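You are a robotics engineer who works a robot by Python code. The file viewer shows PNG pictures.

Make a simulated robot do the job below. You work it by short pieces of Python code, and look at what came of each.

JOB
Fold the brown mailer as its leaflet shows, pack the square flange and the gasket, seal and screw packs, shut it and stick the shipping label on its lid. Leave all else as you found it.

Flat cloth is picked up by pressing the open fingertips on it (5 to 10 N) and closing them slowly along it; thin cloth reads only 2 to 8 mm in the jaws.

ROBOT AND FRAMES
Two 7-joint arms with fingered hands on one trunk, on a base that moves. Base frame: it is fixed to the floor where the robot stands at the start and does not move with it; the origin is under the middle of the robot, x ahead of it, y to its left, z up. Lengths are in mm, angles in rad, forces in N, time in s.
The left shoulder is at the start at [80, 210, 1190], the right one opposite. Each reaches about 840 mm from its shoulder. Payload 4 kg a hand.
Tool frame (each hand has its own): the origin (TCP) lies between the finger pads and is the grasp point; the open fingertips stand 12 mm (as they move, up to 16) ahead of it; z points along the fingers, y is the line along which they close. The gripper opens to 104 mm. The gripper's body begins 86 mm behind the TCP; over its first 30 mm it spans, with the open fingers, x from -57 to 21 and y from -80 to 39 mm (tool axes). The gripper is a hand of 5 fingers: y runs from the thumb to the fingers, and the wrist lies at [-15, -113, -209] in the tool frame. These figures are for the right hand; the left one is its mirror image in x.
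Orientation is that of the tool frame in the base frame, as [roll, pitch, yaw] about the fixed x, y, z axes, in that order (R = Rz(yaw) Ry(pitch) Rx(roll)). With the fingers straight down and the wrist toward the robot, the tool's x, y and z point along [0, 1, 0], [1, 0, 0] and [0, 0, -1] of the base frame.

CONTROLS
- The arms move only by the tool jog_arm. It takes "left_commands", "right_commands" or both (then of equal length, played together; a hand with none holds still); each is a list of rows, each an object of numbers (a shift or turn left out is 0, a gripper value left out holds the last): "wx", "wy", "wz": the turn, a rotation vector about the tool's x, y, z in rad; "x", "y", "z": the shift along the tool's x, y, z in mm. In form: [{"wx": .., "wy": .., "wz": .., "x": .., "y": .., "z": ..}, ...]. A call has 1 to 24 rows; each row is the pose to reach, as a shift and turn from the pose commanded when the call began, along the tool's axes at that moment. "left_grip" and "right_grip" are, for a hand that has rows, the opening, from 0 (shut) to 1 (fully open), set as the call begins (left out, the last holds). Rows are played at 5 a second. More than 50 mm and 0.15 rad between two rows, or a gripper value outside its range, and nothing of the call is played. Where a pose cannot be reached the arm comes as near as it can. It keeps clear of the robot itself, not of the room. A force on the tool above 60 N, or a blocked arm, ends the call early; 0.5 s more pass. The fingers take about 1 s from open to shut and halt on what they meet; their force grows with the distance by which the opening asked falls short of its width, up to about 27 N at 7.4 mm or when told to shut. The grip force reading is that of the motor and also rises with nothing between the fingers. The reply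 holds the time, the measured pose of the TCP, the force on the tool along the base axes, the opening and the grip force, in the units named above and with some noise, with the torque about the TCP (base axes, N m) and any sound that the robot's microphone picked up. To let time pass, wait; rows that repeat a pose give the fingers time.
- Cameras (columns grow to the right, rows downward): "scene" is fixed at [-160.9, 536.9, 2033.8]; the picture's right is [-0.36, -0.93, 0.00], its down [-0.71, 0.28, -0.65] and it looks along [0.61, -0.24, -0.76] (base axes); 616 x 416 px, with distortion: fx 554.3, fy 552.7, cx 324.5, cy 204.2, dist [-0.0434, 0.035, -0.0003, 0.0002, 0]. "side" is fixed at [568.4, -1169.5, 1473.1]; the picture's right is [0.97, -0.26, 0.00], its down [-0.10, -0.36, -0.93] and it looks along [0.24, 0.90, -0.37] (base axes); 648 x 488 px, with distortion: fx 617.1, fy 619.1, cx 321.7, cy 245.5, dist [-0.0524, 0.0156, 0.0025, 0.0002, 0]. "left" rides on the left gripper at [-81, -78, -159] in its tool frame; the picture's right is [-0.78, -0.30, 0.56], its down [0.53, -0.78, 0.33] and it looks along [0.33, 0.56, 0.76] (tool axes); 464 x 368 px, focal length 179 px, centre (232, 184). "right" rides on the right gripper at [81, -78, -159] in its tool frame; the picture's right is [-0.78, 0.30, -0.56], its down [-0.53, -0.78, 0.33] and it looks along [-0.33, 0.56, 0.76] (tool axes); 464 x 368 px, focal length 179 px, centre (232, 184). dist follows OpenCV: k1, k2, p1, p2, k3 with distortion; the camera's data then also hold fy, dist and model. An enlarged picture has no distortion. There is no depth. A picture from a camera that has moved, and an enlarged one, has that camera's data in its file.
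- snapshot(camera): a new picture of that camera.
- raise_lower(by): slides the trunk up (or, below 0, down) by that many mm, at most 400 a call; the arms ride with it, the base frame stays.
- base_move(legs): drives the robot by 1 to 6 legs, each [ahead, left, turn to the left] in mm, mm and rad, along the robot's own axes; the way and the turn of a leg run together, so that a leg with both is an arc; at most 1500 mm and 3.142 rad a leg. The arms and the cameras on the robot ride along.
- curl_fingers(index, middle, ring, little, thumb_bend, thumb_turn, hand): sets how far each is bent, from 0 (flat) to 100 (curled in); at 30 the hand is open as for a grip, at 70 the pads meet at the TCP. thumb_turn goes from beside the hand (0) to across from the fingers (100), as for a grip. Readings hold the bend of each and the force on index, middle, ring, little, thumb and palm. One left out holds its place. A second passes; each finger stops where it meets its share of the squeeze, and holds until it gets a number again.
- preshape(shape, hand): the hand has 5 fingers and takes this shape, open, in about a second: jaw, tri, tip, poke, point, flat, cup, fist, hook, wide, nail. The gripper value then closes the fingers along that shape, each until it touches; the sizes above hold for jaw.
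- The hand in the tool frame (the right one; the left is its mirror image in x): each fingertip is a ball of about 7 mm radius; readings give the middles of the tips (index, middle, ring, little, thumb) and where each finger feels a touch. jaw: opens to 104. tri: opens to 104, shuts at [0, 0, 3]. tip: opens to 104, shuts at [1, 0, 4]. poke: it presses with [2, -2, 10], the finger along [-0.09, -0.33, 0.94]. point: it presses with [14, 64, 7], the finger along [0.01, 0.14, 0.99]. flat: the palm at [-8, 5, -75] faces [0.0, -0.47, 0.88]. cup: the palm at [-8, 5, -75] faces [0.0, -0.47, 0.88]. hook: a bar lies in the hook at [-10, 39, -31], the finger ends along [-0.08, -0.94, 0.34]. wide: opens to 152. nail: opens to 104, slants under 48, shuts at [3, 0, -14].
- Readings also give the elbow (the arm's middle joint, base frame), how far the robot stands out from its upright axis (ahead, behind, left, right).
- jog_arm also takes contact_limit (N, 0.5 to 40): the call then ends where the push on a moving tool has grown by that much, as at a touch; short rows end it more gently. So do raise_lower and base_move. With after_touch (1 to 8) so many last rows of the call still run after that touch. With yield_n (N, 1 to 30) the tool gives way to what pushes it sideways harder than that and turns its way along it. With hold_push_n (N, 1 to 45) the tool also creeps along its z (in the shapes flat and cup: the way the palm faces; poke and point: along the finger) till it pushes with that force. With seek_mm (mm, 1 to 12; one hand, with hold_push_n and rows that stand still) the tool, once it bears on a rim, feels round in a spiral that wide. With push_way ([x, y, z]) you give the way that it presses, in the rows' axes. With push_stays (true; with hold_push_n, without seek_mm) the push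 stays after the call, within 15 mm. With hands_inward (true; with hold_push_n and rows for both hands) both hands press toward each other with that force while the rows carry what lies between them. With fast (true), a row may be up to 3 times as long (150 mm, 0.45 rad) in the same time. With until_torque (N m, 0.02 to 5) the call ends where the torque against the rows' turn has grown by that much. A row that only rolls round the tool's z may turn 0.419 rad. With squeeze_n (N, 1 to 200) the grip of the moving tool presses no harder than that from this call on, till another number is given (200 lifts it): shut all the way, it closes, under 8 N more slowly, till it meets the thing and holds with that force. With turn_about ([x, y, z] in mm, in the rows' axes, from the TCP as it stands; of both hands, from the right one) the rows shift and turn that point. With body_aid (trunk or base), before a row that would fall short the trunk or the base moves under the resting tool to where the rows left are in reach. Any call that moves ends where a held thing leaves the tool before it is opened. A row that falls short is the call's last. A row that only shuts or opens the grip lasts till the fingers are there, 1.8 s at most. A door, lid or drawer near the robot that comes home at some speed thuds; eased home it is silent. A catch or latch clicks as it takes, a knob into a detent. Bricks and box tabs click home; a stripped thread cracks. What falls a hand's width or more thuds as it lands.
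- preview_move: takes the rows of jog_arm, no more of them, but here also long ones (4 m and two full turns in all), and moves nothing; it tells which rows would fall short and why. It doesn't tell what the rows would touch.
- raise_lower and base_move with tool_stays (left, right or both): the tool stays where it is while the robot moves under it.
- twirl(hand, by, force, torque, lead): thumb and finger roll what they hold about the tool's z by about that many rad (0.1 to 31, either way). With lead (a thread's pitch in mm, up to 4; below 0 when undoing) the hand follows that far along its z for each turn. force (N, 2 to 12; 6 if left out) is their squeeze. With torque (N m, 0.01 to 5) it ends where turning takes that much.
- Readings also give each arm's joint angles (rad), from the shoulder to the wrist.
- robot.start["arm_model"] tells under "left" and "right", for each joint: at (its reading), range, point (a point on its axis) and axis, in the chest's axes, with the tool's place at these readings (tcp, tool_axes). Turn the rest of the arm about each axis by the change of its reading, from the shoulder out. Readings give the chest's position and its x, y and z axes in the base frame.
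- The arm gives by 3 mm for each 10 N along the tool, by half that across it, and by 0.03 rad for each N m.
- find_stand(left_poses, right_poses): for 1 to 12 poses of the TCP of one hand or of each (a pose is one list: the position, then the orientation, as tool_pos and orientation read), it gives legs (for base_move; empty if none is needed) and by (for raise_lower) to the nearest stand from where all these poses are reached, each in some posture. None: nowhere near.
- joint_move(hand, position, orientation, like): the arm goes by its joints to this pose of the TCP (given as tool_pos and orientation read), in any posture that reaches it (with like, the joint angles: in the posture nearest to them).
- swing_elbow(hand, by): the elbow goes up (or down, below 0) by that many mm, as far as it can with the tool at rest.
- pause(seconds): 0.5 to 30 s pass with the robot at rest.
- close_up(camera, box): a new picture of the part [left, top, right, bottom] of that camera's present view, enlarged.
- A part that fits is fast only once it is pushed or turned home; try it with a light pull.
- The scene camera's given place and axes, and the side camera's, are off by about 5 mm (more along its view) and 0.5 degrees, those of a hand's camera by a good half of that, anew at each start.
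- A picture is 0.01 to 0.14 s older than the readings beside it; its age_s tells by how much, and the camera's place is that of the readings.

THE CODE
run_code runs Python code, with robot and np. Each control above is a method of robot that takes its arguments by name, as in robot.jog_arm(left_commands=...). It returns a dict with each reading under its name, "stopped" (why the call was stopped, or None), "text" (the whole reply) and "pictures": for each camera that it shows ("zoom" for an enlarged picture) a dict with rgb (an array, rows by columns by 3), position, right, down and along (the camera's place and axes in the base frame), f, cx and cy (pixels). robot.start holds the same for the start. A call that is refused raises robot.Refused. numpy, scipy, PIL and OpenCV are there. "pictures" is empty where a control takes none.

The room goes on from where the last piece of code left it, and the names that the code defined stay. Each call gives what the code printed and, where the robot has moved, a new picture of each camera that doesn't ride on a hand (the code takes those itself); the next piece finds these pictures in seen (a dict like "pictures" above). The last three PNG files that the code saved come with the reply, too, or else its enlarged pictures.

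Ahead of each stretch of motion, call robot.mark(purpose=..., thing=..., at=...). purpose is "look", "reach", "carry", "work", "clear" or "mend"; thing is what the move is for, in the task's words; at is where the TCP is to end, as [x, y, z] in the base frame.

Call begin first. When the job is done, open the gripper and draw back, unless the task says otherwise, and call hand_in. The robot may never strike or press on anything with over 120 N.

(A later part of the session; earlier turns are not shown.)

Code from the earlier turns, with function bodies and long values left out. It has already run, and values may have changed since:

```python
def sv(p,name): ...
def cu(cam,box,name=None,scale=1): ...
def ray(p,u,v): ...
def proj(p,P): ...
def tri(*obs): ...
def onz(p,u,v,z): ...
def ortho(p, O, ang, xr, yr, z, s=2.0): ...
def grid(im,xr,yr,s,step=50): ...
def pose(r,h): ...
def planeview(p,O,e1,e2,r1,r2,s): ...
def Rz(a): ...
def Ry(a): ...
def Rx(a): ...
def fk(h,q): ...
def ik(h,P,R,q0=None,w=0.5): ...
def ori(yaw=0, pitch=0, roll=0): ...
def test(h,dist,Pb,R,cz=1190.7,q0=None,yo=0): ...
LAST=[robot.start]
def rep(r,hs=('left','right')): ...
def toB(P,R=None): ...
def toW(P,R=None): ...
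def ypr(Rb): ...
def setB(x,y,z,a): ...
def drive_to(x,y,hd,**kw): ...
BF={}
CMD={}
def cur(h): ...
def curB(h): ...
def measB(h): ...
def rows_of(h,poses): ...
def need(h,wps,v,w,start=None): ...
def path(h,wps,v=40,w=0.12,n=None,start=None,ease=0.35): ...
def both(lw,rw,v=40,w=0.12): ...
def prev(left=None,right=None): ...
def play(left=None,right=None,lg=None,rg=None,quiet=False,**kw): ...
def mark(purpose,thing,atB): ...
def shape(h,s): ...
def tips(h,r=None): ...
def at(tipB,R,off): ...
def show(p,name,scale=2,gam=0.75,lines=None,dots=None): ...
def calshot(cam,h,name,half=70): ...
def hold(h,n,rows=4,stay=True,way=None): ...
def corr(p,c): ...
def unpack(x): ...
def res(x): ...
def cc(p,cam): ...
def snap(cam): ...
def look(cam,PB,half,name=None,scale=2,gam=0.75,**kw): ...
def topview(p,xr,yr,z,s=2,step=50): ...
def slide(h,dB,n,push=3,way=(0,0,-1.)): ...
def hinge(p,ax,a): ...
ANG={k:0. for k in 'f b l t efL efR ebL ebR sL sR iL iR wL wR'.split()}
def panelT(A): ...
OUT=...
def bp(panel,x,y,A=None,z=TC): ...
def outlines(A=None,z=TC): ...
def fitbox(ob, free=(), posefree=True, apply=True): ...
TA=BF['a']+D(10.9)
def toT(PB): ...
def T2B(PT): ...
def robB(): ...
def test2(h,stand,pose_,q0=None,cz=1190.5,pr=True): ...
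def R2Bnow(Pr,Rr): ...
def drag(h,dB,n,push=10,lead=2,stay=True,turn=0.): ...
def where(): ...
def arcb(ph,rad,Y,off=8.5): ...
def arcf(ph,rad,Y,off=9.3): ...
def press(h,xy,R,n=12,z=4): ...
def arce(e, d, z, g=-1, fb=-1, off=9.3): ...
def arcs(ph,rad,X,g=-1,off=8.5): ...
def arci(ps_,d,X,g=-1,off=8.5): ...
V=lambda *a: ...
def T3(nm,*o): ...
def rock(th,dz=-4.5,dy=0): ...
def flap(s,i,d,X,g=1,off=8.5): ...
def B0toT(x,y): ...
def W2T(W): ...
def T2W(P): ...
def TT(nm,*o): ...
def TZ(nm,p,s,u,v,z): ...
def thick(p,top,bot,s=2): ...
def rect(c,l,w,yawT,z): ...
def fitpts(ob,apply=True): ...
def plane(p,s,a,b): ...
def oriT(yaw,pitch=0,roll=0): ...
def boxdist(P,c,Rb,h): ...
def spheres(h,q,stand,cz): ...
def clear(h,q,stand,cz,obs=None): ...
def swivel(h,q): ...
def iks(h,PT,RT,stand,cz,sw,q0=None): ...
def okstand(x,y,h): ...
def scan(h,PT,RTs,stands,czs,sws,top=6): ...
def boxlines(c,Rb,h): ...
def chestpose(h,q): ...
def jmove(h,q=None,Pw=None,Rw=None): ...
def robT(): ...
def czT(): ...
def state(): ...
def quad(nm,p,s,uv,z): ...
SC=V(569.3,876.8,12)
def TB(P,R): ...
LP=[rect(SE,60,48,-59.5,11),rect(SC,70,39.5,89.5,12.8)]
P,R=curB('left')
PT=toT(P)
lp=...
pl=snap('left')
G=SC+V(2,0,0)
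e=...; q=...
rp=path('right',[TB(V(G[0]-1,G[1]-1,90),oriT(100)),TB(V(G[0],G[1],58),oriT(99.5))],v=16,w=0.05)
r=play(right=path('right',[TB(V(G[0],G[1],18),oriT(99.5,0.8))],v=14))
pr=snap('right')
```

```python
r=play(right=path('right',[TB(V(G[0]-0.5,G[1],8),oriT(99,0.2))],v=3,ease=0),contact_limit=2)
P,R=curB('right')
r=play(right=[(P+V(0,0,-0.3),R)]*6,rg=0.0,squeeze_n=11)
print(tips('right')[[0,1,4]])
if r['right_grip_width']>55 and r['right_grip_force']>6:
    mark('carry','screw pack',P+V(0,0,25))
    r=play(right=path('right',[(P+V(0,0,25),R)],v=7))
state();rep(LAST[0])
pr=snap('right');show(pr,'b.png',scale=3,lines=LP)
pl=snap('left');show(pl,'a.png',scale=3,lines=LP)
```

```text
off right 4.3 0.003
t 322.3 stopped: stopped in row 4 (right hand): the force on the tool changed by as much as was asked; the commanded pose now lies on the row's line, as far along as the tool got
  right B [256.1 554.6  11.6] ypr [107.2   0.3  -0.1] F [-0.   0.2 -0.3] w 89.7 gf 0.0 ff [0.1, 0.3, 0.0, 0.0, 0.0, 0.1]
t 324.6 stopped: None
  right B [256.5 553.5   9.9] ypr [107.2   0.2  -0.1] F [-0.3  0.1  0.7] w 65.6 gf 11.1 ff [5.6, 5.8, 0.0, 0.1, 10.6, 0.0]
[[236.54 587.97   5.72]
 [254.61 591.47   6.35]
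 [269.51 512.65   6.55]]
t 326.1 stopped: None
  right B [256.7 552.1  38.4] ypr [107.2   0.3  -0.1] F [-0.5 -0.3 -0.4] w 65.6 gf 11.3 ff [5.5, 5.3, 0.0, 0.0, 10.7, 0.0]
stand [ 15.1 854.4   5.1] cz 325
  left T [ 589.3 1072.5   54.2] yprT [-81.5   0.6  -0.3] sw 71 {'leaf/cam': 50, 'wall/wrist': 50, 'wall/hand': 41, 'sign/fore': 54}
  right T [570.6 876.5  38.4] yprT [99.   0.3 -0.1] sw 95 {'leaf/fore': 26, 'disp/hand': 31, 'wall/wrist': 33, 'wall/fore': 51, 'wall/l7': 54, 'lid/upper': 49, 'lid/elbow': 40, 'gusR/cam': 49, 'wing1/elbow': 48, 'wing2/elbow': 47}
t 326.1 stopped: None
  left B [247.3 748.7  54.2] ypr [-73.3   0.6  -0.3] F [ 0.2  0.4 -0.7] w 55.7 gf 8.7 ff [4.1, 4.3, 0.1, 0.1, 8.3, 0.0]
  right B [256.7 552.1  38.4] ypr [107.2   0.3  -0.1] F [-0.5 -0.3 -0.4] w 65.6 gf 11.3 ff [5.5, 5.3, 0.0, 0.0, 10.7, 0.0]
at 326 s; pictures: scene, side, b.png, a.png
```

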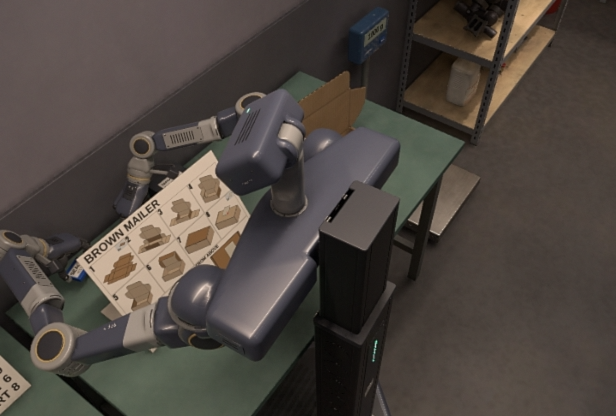

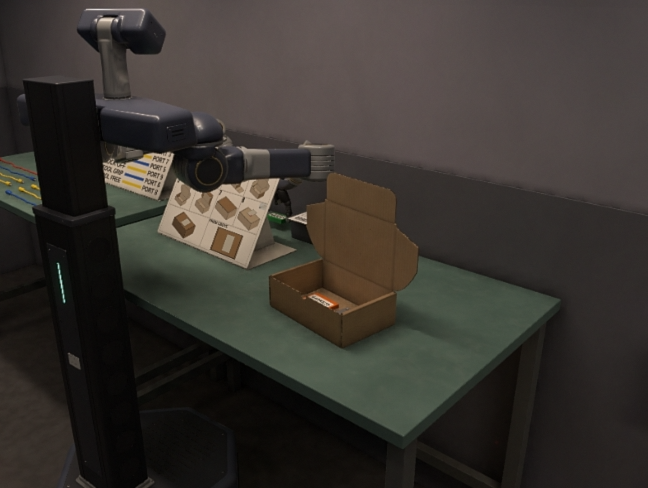

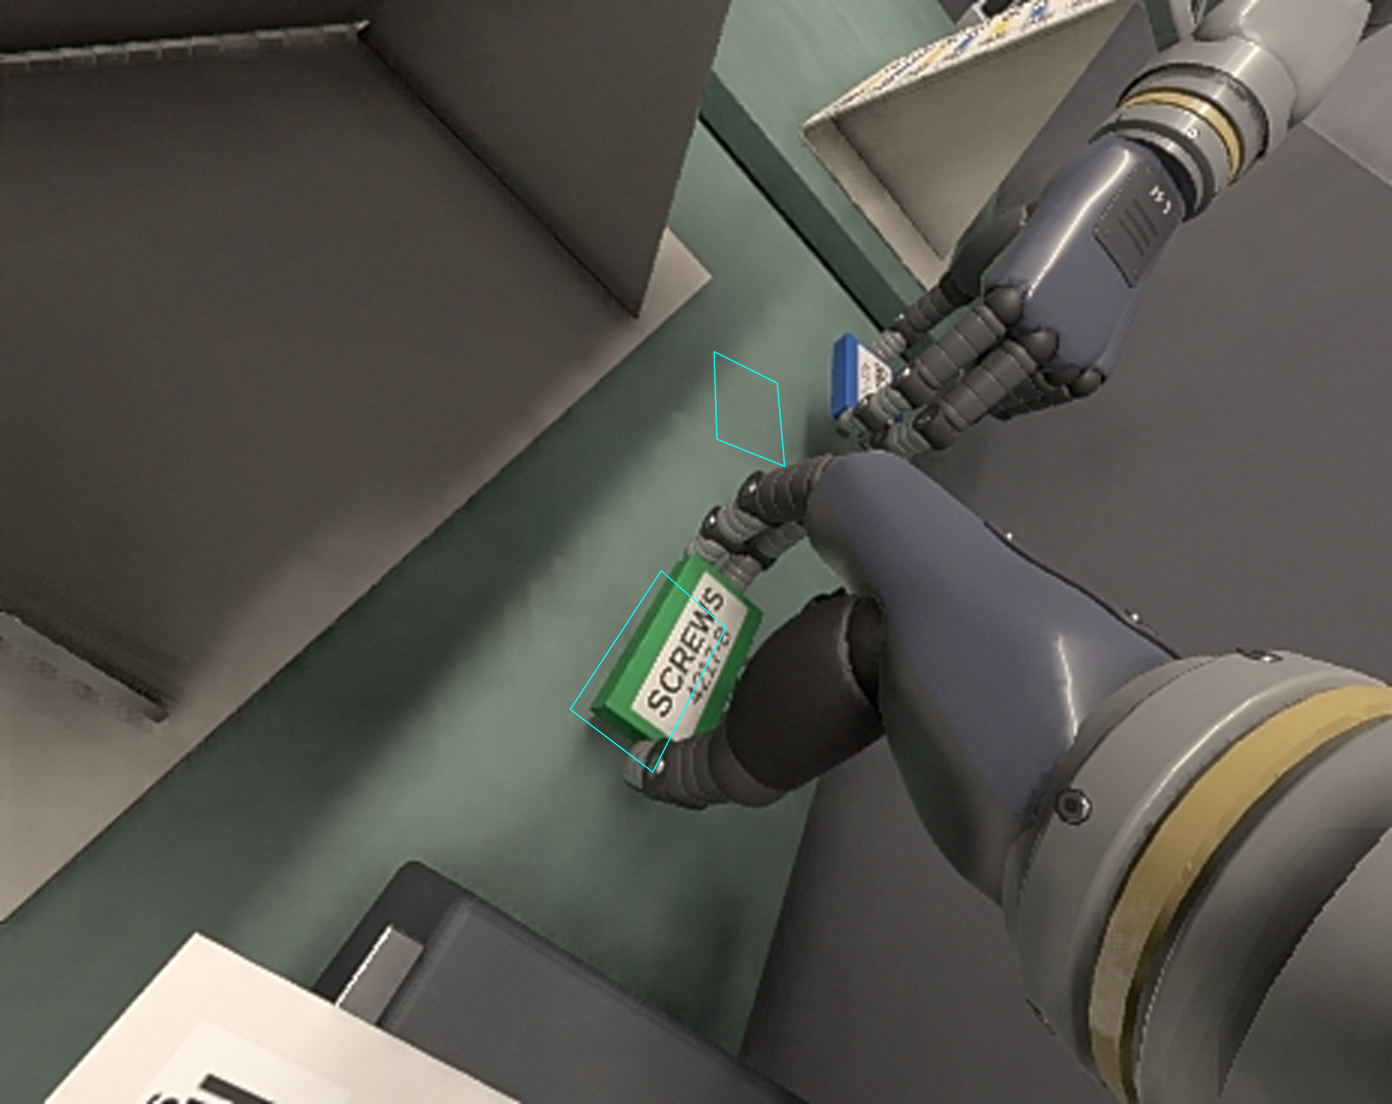

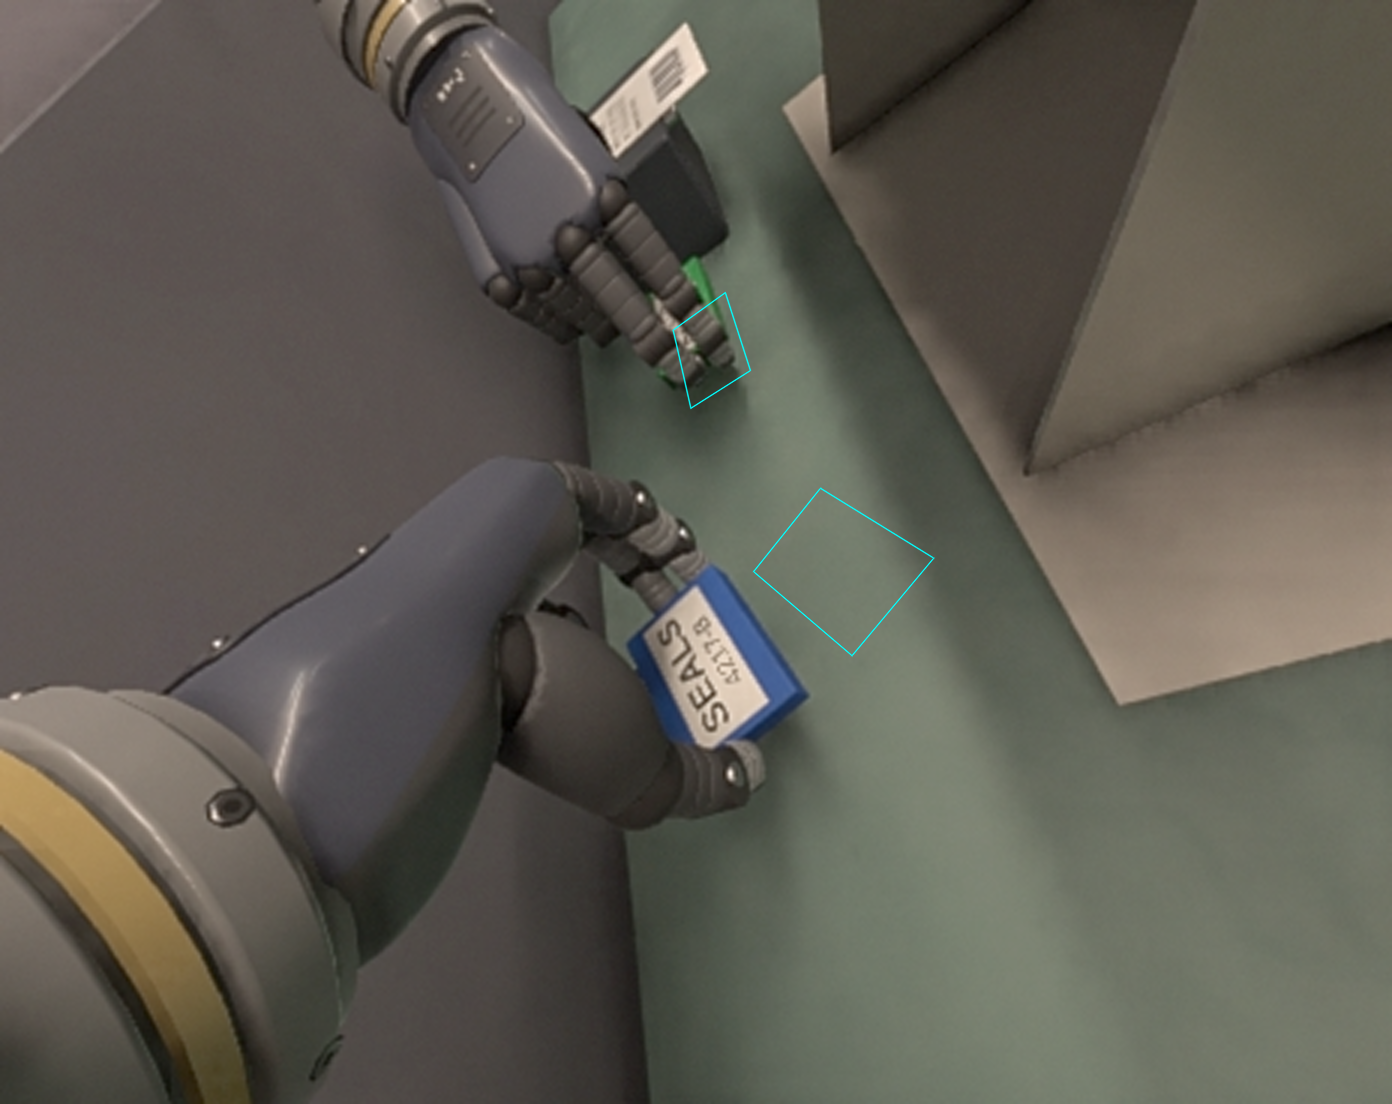

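```python
st=robT()
for dz in (30,60,90,120,160,200,260,320):
    print(dz,[(h,{k:v for k,v in clear(h,np.array(LAST[0][h+'_joint angles']),st,czT()+dz).items() if v<32}) for h in ('left','right')])
print(OUT['wL'] if 'wL' in OUT else OUT.keys());print(OUT.get('t'))
mark('carry','seal pack and screw pack',T2B([570,876,358]))
r=robot.raise_lower(by=320);LAST[0]=r;CMD.clear();rep(r);state()
```

```text
30 [('left', {}), ('right', {})]
60 [('left', {}), ('right', {})]
90 [('left', {}), ('right', {})]
120 [('left', {}), ('right', {})]
160 [('left', {}), ('right', {})]
200 [('left', {}), ('right', {})]
260 [('left', {}), ('right', {})]
320 [('left', {}), ('right', {})]
[(158, 113), (161, 128), (173, 146), (195, 165), (224, 181.6), (279.5, 181.6), (304, 114)]
[(310.5, 109.5), (362, 109.5), (376, 103.5), (382, 90), (382, -90), (376, -103.5), (362, -109.5), (310.5, -109.5)]
t 330.5 stopped: None
  left B [247.8 749.8 373.4] ypr [-73.3   0.6  -0.3] F [ 0.7 -0.3  1.1] w 55.6 gf 9.1 ff [4.5, 4.1, 0.0, 0.0, 8.4, 0.0]
  right B [256.4 553.1 357.1] ypr [107.2   0.2  -0.1] F [ 1.3  0.1 -1.4] w 65.6 gf 10.7 ff [5.5, 5.3, 0.0, 0.1, 10.6, 0.0]
stand [ 15.1 854.4   5.1] cz 646
  left T [ 590.  1073.5  373.4] yprT [-81.5   0.6  -0.3] sw 71 {'wall/wrist': 51, 'wall/hand': 42}
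  right T [570.4 877.5 357.1] yprT [99.   0.2 -0.1] sw 95 {'wall/wrist': 34, 'wall/fore': 52}
at 331 s; pictures: scene, side
```

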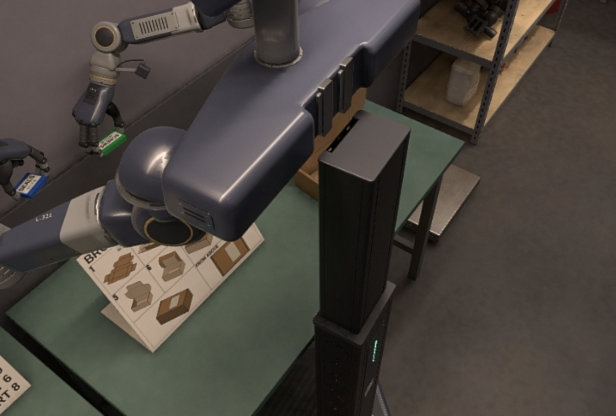

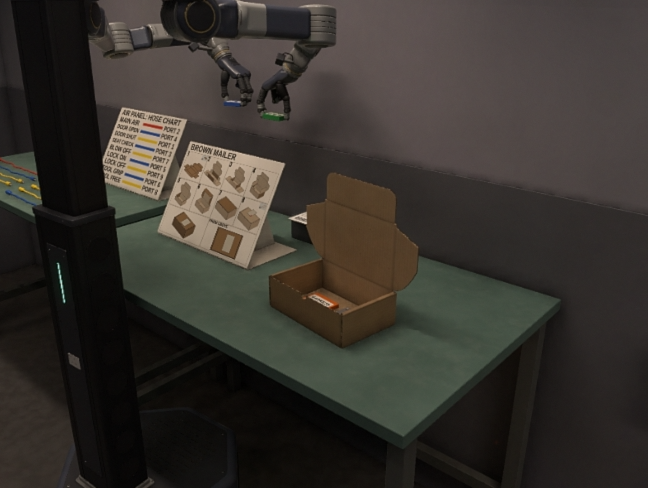

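```python
mark('carry','seal pack and screw pack',V(15,-27,357))
Wp=toW(V(-542,0,0));r=drive_to(Wp[0],Wp[1],BF['a']);LAST[0]=r if isinstance(r,dict) else LAST[0];CMD.clear()
rep(LAST[0]);state();print(robB())
ps=look('scene',[20,0,80],260,'a.png',scale=2,lines=outlines(ANG))
pl=snap('left');show(pl,'b.png',scale=3,lines=outlines(ANG))
pr=snap('right');show(pr,'c.png',scale=3,lines=outlines(ANG))
```

```text
t 333.8 stopped: None
  left B [ 44.4 168.2 374.7] ypr [-86.6   0.5  -0.3] F [ 0.3  0.2 -1.3] w 55.6 gf 9.0 ff [4.3, 4.0, 0.1, 0.0, 8.4, 0.0]
  right B [  8.7 -24.8 356.3] ypr [94.2  0.2  0.1] F [0.2 0.7 0. ] w 65.9 gf 11.2 ff [5.5, 4.7, 0.1, 0.0, 10.2, 0.0]
stand [-307.9  445.7   -8.2] cz 645
  left T [305.6 526.8 374.7] yprT [-94.8   0.5  -0.3] sw 71 {}
  right T [242.7 340.9 356.3] yprT [85.9  0.2  0.1] sw 95 {}
(array([-551.25,    0.37]), np.float64(0.04899477352442028))
at 334 s; pictures: scene, side, a.png, b.png, c.png
```

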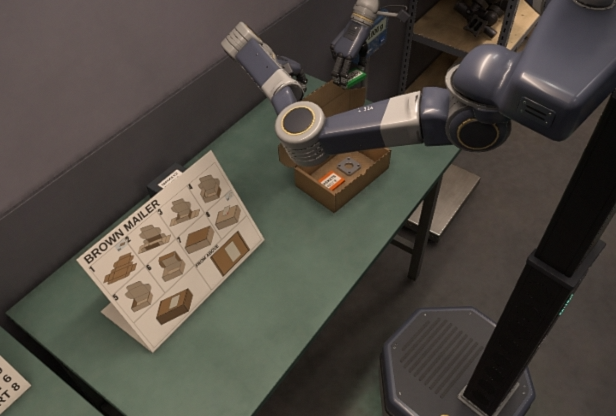

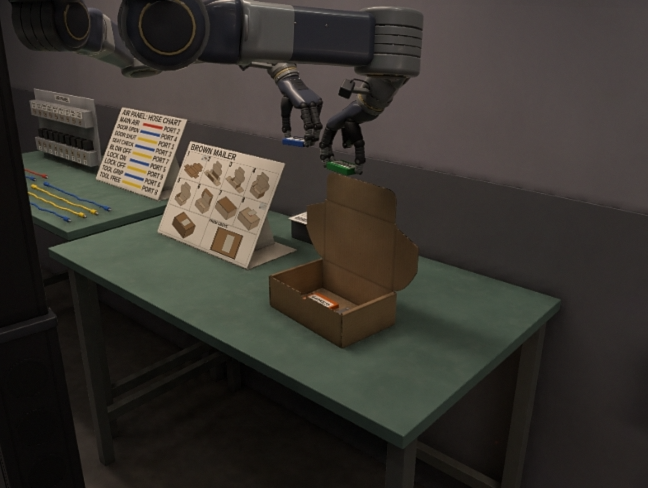

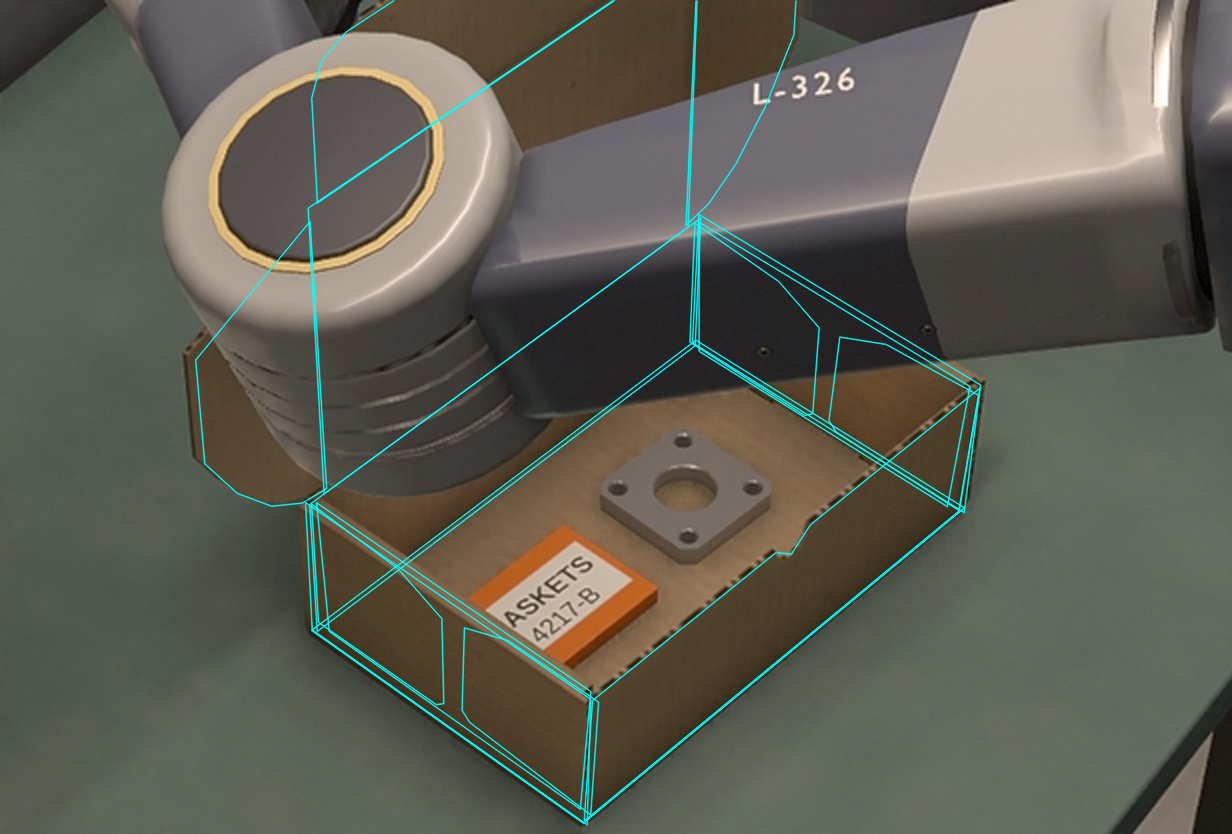

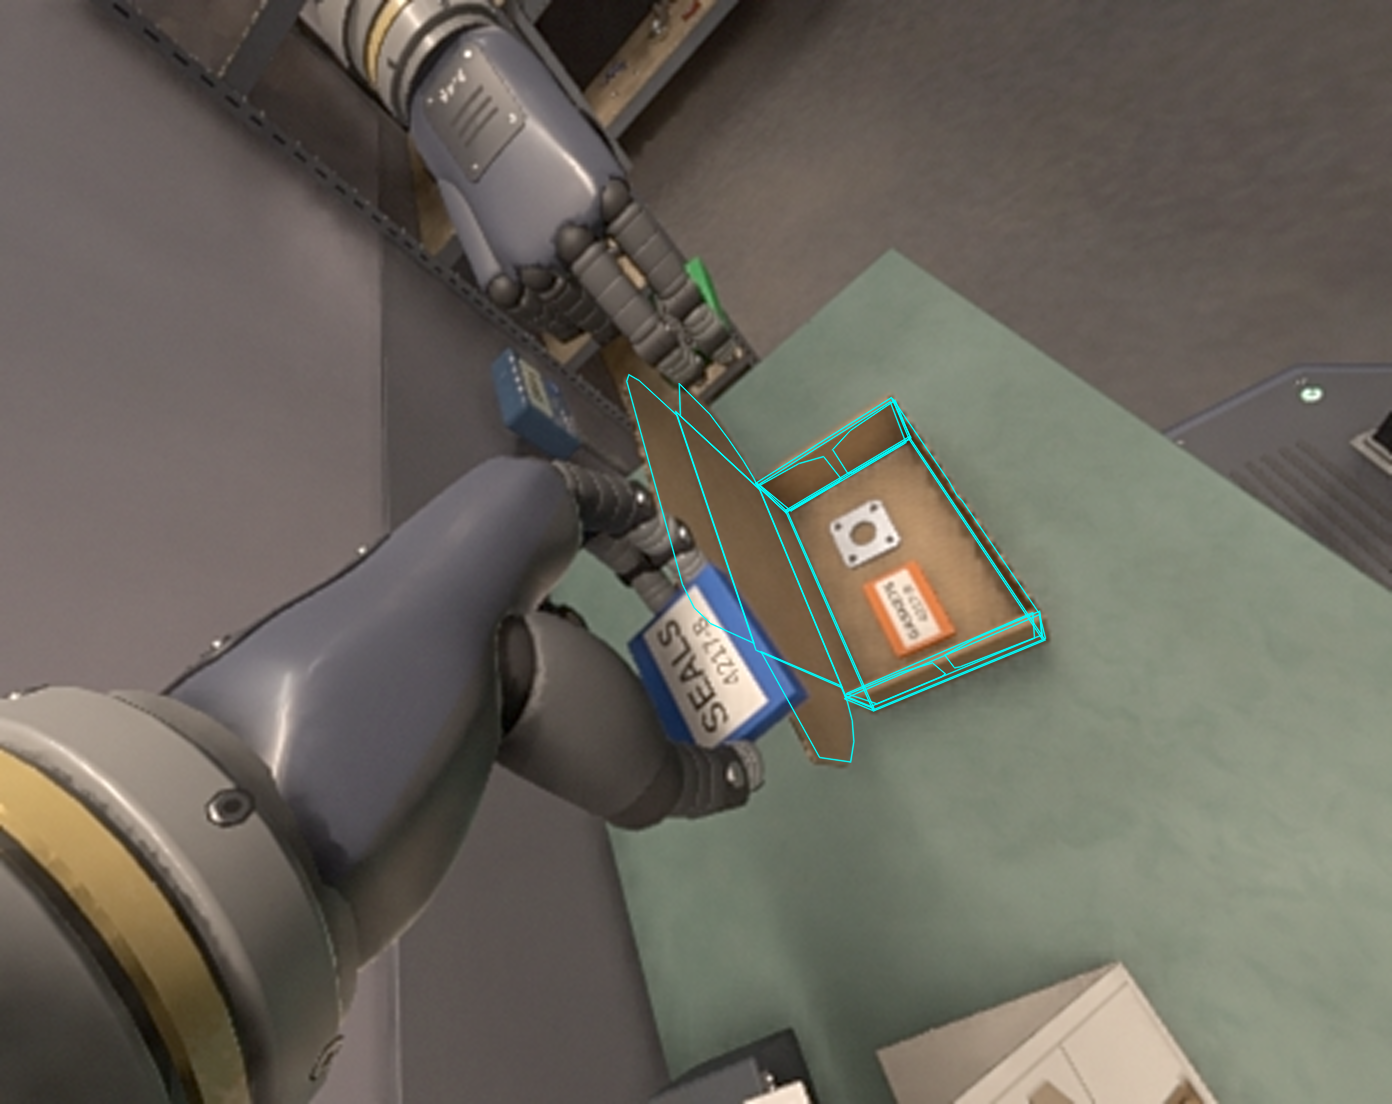

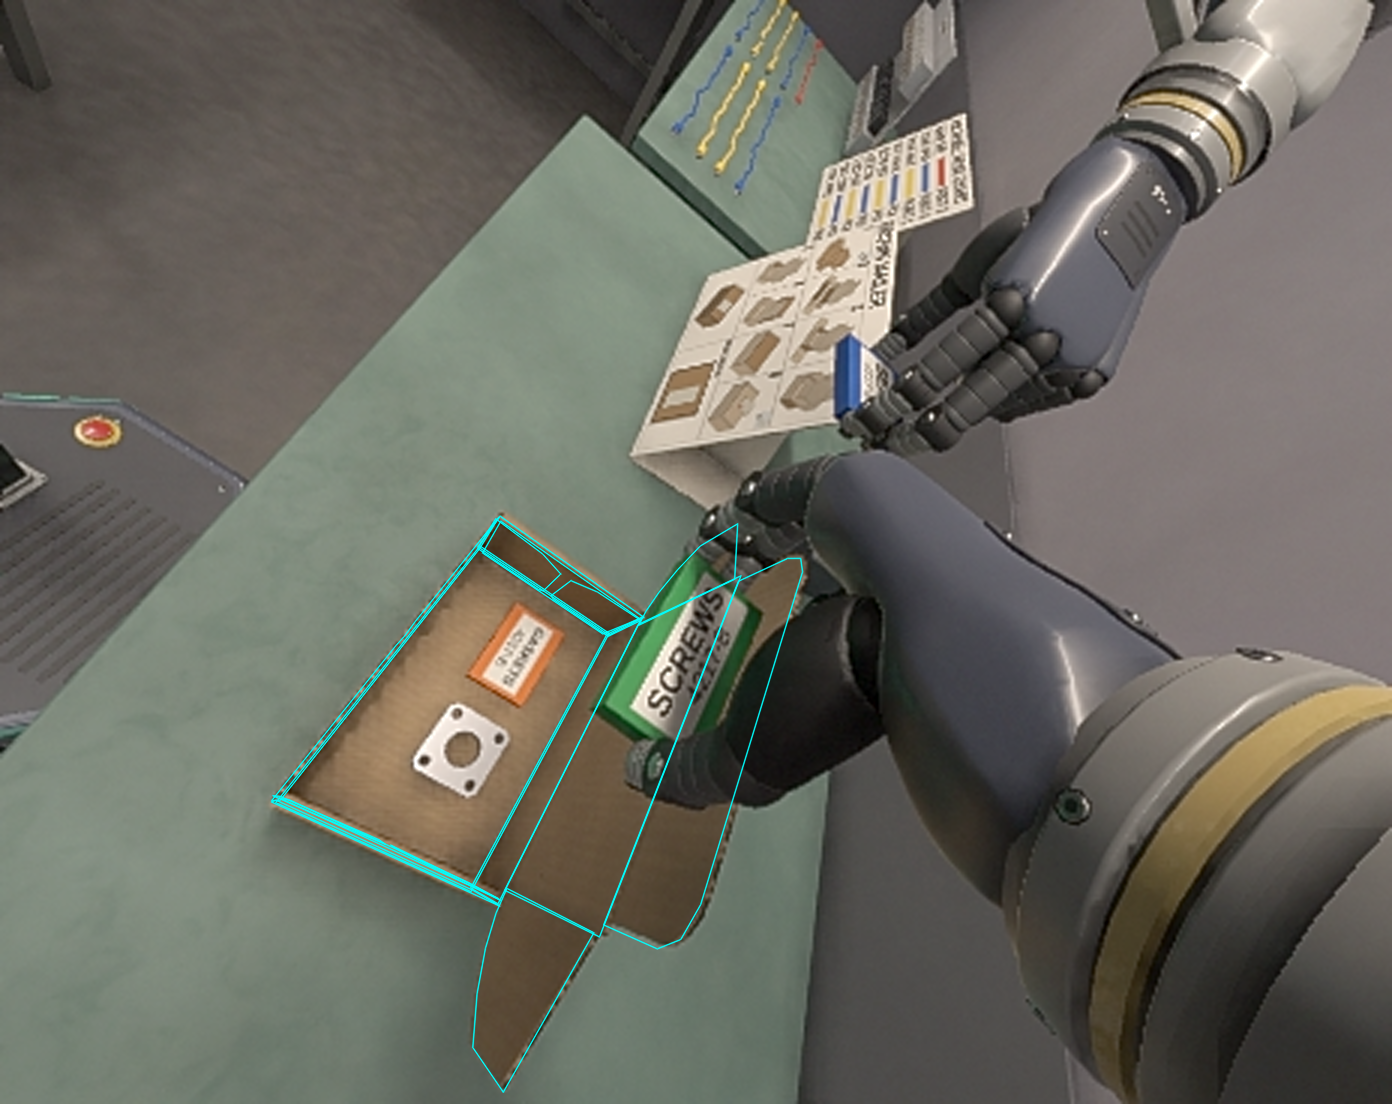

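```python
zl=cc(cu('left',[240,120,400,250]),'left');show(zl,'a.png',scale=3)
zr=cc(cu('right',[70,160,250,310]),'right');show(zr,'b.png',scale=3)
zs=cc(cu('side',[255,90,425,210]),'side');show(zs,'c.png',scale=2)
```

```text
at 334 s; pictures: a.png, b.png, c.png
```

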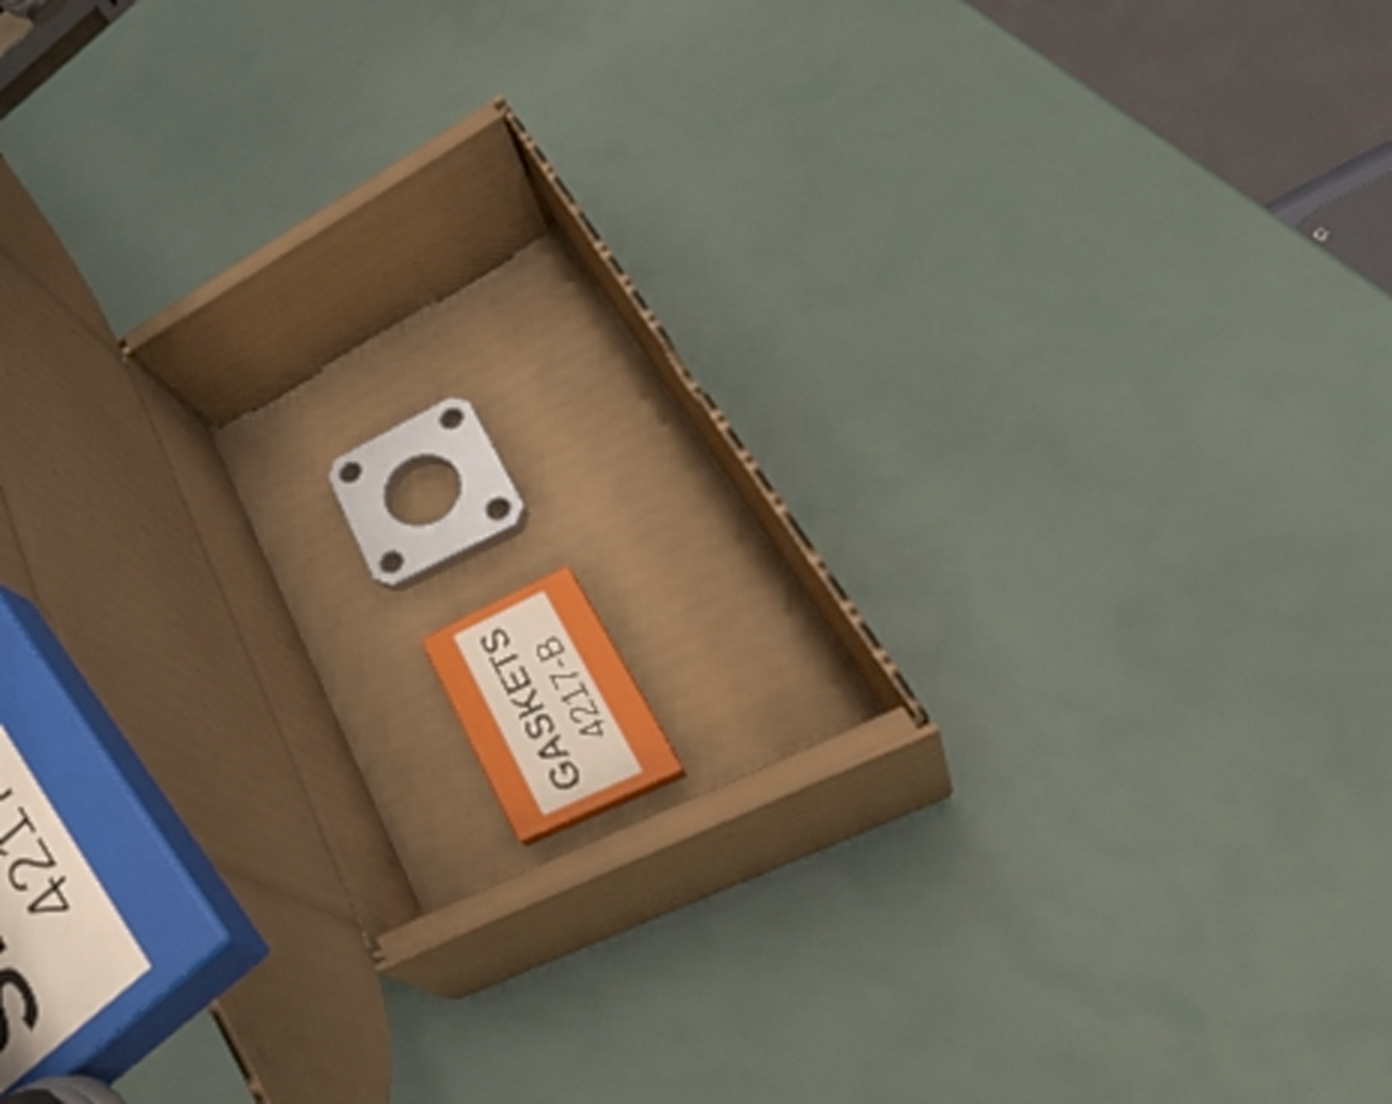

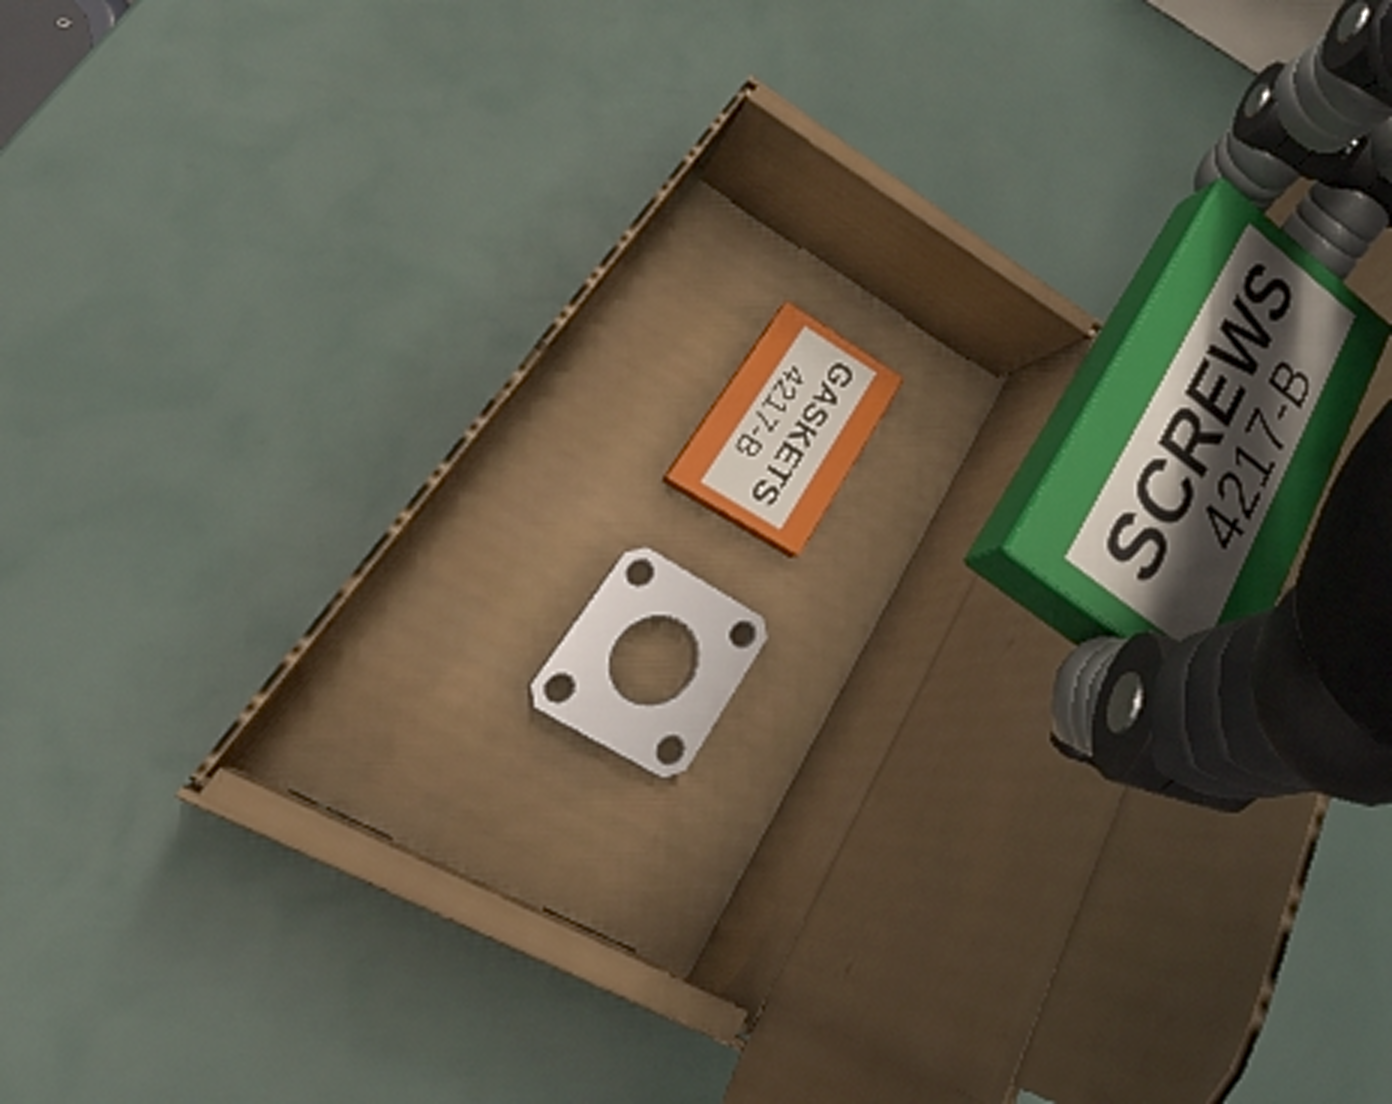

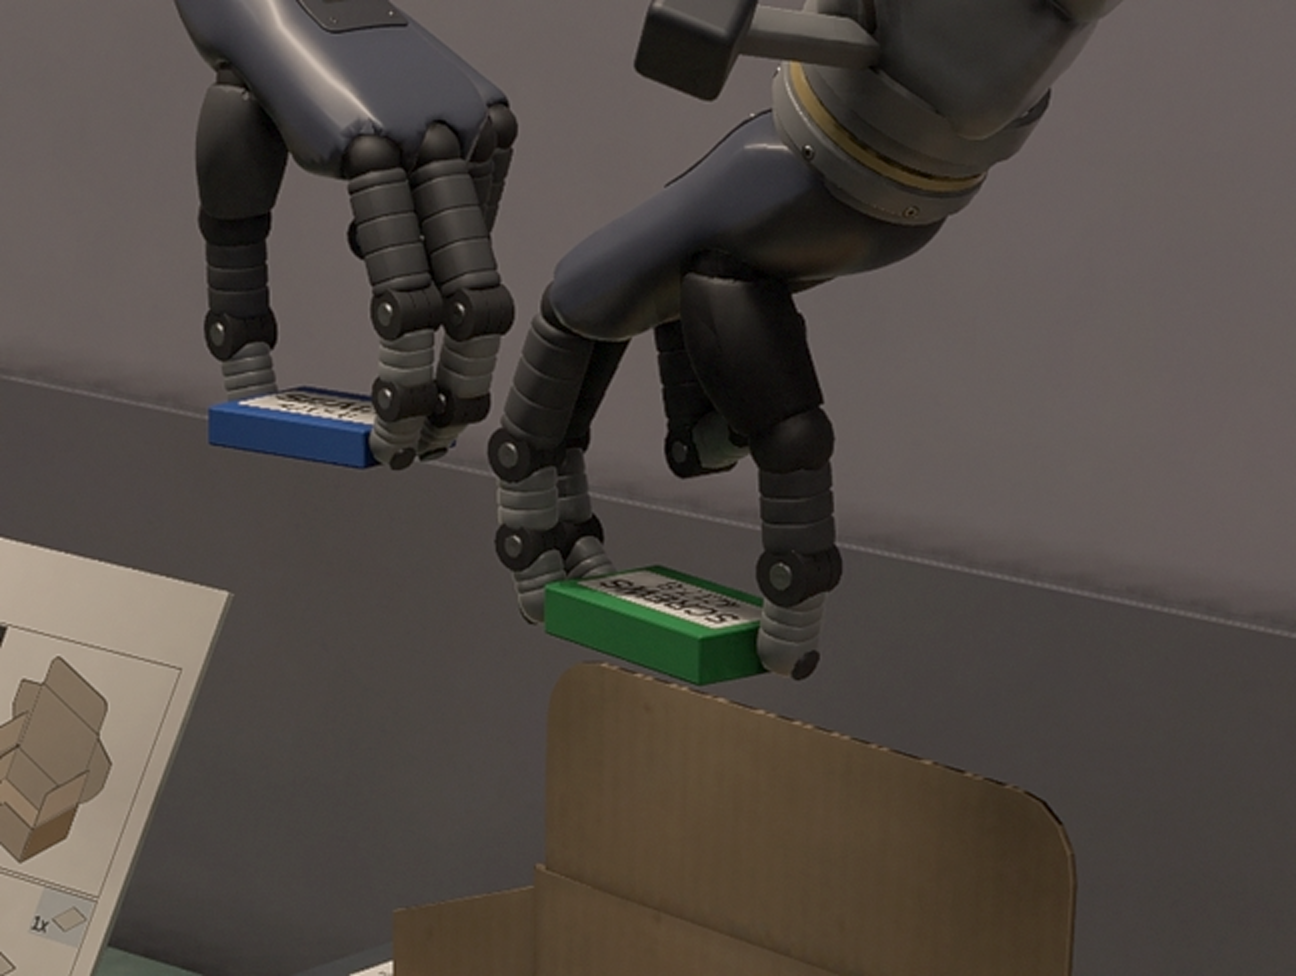

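```python
ob=[(zl,3,(-80,-126.3,80),500,97),(zl,3,(80,-126.3,80),120,344),(zl,3,(80,126.3,80),378,969),(zl,3,(-80,126.3,80),938,726),(zl,3,(-80,126.3,1),952,792),(zl,3,(80,126.3,1),455,997),
(zr,3,(-80,-126.3,80),178,795),(zr,3,(-80,126.3,80),752,78),(zr,3,(80,126.3,80),1103,324)]
fitpts(ob);where();dT=np.degrees(BF['a']-TA)
def onB(p,s,uv,z): return np.array([toB(onz(p,u/s,v/s,800+z)) for u,v in uv]).round(1)
print('gask L',onB(zl,3,[(424,640),(568,568),(684,770),(522,840)],11))
print('gask R',onB(zr,3,[(668,476),(788,303),(902,378),(795,552)],11))
print('flange',onB(zl,3,[(452,417),(498,508),(391,561),(350,471)],12.6),onB(zr,3,[(639,571),(742,634),(670,749),(559,687)],12.6))
print('front top',onB(zl,3,[(512,117),(922,718)],78),onB(zr,3,[(200,777),(743,94)],78))
print('floor corners',onB(zl,3,[(217,428),(556,232)],2.6),onB(zr,3,[(1004,376),(699,177)],2.6))
def inhand(h,p,s,uv,ztool):
    P,R=pose(LAST[0],h);out=[]
    for u,v in uv:
        o,d=ray(p,u/s,v/s);o=R.T@(o-P);d=R.T@d;out.append(o+d*(ztool-o[2])/d[2])
    return np.array(out)
a=inhand('left',pl,3,[(627,645),(711,563),(798,688)],1.4);print(a.round(1),(a[0]+a[2])/2,np.degrees(np.arctan2(*(a[1]-a[2])[:2])),np.linalg.norm(a[0]-a[1]),np.linalg.norm(a[2]-a[1]))
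b=inhand('right',zr,3,[(1000,547),(1222,178)],-1.5);print(b.round(1),np.degrees(np.arctan2(*(b[1]-b[0])[:2])),np.linalg.norm(b[0]-b[1]))
print(LAST[0]['left_fingertips'],LAST[0]['right_fingertips'])
```

```text
shift [-1.2  1.4] turn 0.23 [0.8 1.9 0.3 1.3 1.7 1.6 1.5 2.3 1.5]
box in table frame [236.7 368.2   0. ] yaw vs table -8.0 corner in B [-183. -398.    0.] robot (array([-550.04,    1.22]), np.float64(-0.18389911351478422))
gask L [[ 35.3  10.3  11. ]
 [-19.5  10.8  11. ]
 [-19.2  90.3  11. ]
 [ 35.9  89.5  11. ]]
gask R [[-17.5  13.   11. ]
 [-16.5  92.   11. ]
 [ 37.9  91.7  11. ]
 [ 36.3  12.5  11. ]]
flange [[-10.7 -63.8  12.6]
 [ -9.1 -21.4  12.6]
 [ 33.  -22.9  12.6]
 [ 31.6 -65.1  12.6]] [[ -7.8 -19.3  12.6]
 [ 34.5 -20.9  12.6]
 [ 33.4 -62.7  12.6]
 [ -8.7 -61.5  12.6]]
front top [[ -80.2 -118.2   78. ]
 [ -79.   122.2   78. ]] [[ -77.9 -121.2   78. ]
 [ -77.3  120.7   78. ]]
floor corners [[  73.9 -120.9    2.6]
 [ -76.7 -118.4    2.6]] [[ 77.9 121.    2.6]
 [-72.1 119.2   2.6]]
[[ 29.3  22.7   1.4]
 [-17.2  33.1   1.4]
 [-29.  -24.7   1.4]] [ 0.14 -1.02  1.4 ] 11.561638688049523 47.69638663781022 58.95801167444203
[[ 25.4 -32.1  -1.5]
 [ 14.5  36.3  -1.5]] -9.018243054313276 69.29413086739046
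[[-9.4, 34.6, 3.4], [9.0, 32.2, 4.2], [25.2, -3.9, -66.0], [36.6, -4.8, -70.5], [0.3, -37.9, 3.2]] [[8.9, 38.8, 4.3], [-9.4, 36.8, 3.7], [-24.7, -5.2, -66.3], [-36.7, -4.8, -70.0], [-0.3, -42.9, 3.2]]
at 334 s; pictures: none, as the robot has not moved
```

```python
RL=ori(-99.5,0.5,-2);RR=ori(99,0.2,1)
print(RL[:,2].round(3),RR[:,2].round(3))
DZ=255
lp,rp=both([(V(-42,56,108+DZ),RL)],[(V(-38,-125,112+DZ),RR)],v=30,w=0.1)
print(len(lp));prev(left=lp,right=rp)
mark('carry','seal pack and screw pack',V(-42,56,108))
r=play(left=lp,right=rp)
r=robot.raise_lower(by=-DZ);LAST[0]=r;CMD.clear();rep(r);state()
pl=snap('left');show(pl,'a.png',scale=3,lines=outlines(ANG))
```

```text
[-0.04 -0.   -1.  ] [-0.02  0.   -1.  ]
4
Traceback (most recent call last):
  File "code178", line 5, in <module>
    print(len(lp));prev(left=lp,right=rp)
                   ~~~~^^^^^^^^^^^^^^^^^^
ValueError: not enough values to unpack (expected 2, got 1)
at 334 s; pictures: none, as the robot has not moved
```

```python
b2=both([(V(-42,56,108+DZ),RL)],[(V(-38,-125,112+DZ),RR)],v=26,w=0.08)
print({k:len(v) for k,v in b2.items()});prev(**b2)
mark('carry','seal pack and screw pack',V(-42,56,108))
r=play(**b2)
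r=robot.raise_lower(by=-DZ);LAST[0]=r;CMD.clear();rep(r);state()
pl=snap('left');show(pl,'a.png',scale=3,lines=outlines(ANG))
```

```text
{'left': 7, 'right': 7}
preview: every row is in reach
left fingertips at the last pose, as now bent (base frame): [[853.0, 38.0, 1160.0], [870.0, 46.0, 1159.0], [877.0, 86.0, 1229.0], [889.0, 91.0, 1232.0], [842.0, 111.0, 1160.0]]
right fingertips at the last pose, as now bent (base frame): [[904.0, -60.0, 1164.0], [920.0, -51.0, 1164.0], [958.0, -76.0, 1233.0], [968.0, -70.0, 1238.0], [958.0, -122.0, 1164.0]]
t 336.3 stopped: None
  left B [-43.7  55.9 361.7] ypr [-99.5   0.3  -2.1] F [0.9 0.6 0.5] w 55.1 gf 8.6 ff [4.1, 4.5, 0.0, 0.0, 8.6, 0.1]
  right B [ -39.  -126.5  368.8] ypr [99.   0.3  0.7] F [0.4 0.2 0. ] w 66.0 gf 11.1 ff [5.5, 4.6, 0.0, 0.0, 10.1, 0.0]
t 339.9 stopped: None
  left B [-44.9  53.9 107.4] ypr [-99.5   0.4  -2.1] F [-0.3 -0.2  0.6] w 55.1 gf 9.1 ff [4.3, 3.8, 0.0, 0.1, 8.3, 0.0]
  right B [ -39.9 -127.4  114.5] ypr [99.   0.3  0.7] F [-0.3 -0.4 -1.1] w 66.0 gf 11.0 ff [5.5, 4.8, 0.0, 0.0, 10.1, 0.0]
stand [-308.   445.6   -8.2] cz 394
  left T [199.7 427.9 107.4] yprT [-107.5    0.4   -2.1] sw 71 {'lid/wrist': 45, 'lid/l7': 54}
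  right T [179.5 247.6 114.5] yprT [91.   0.3  0.7] sw 95 {}
at 340 s; pictures: scene, side, a.png
```

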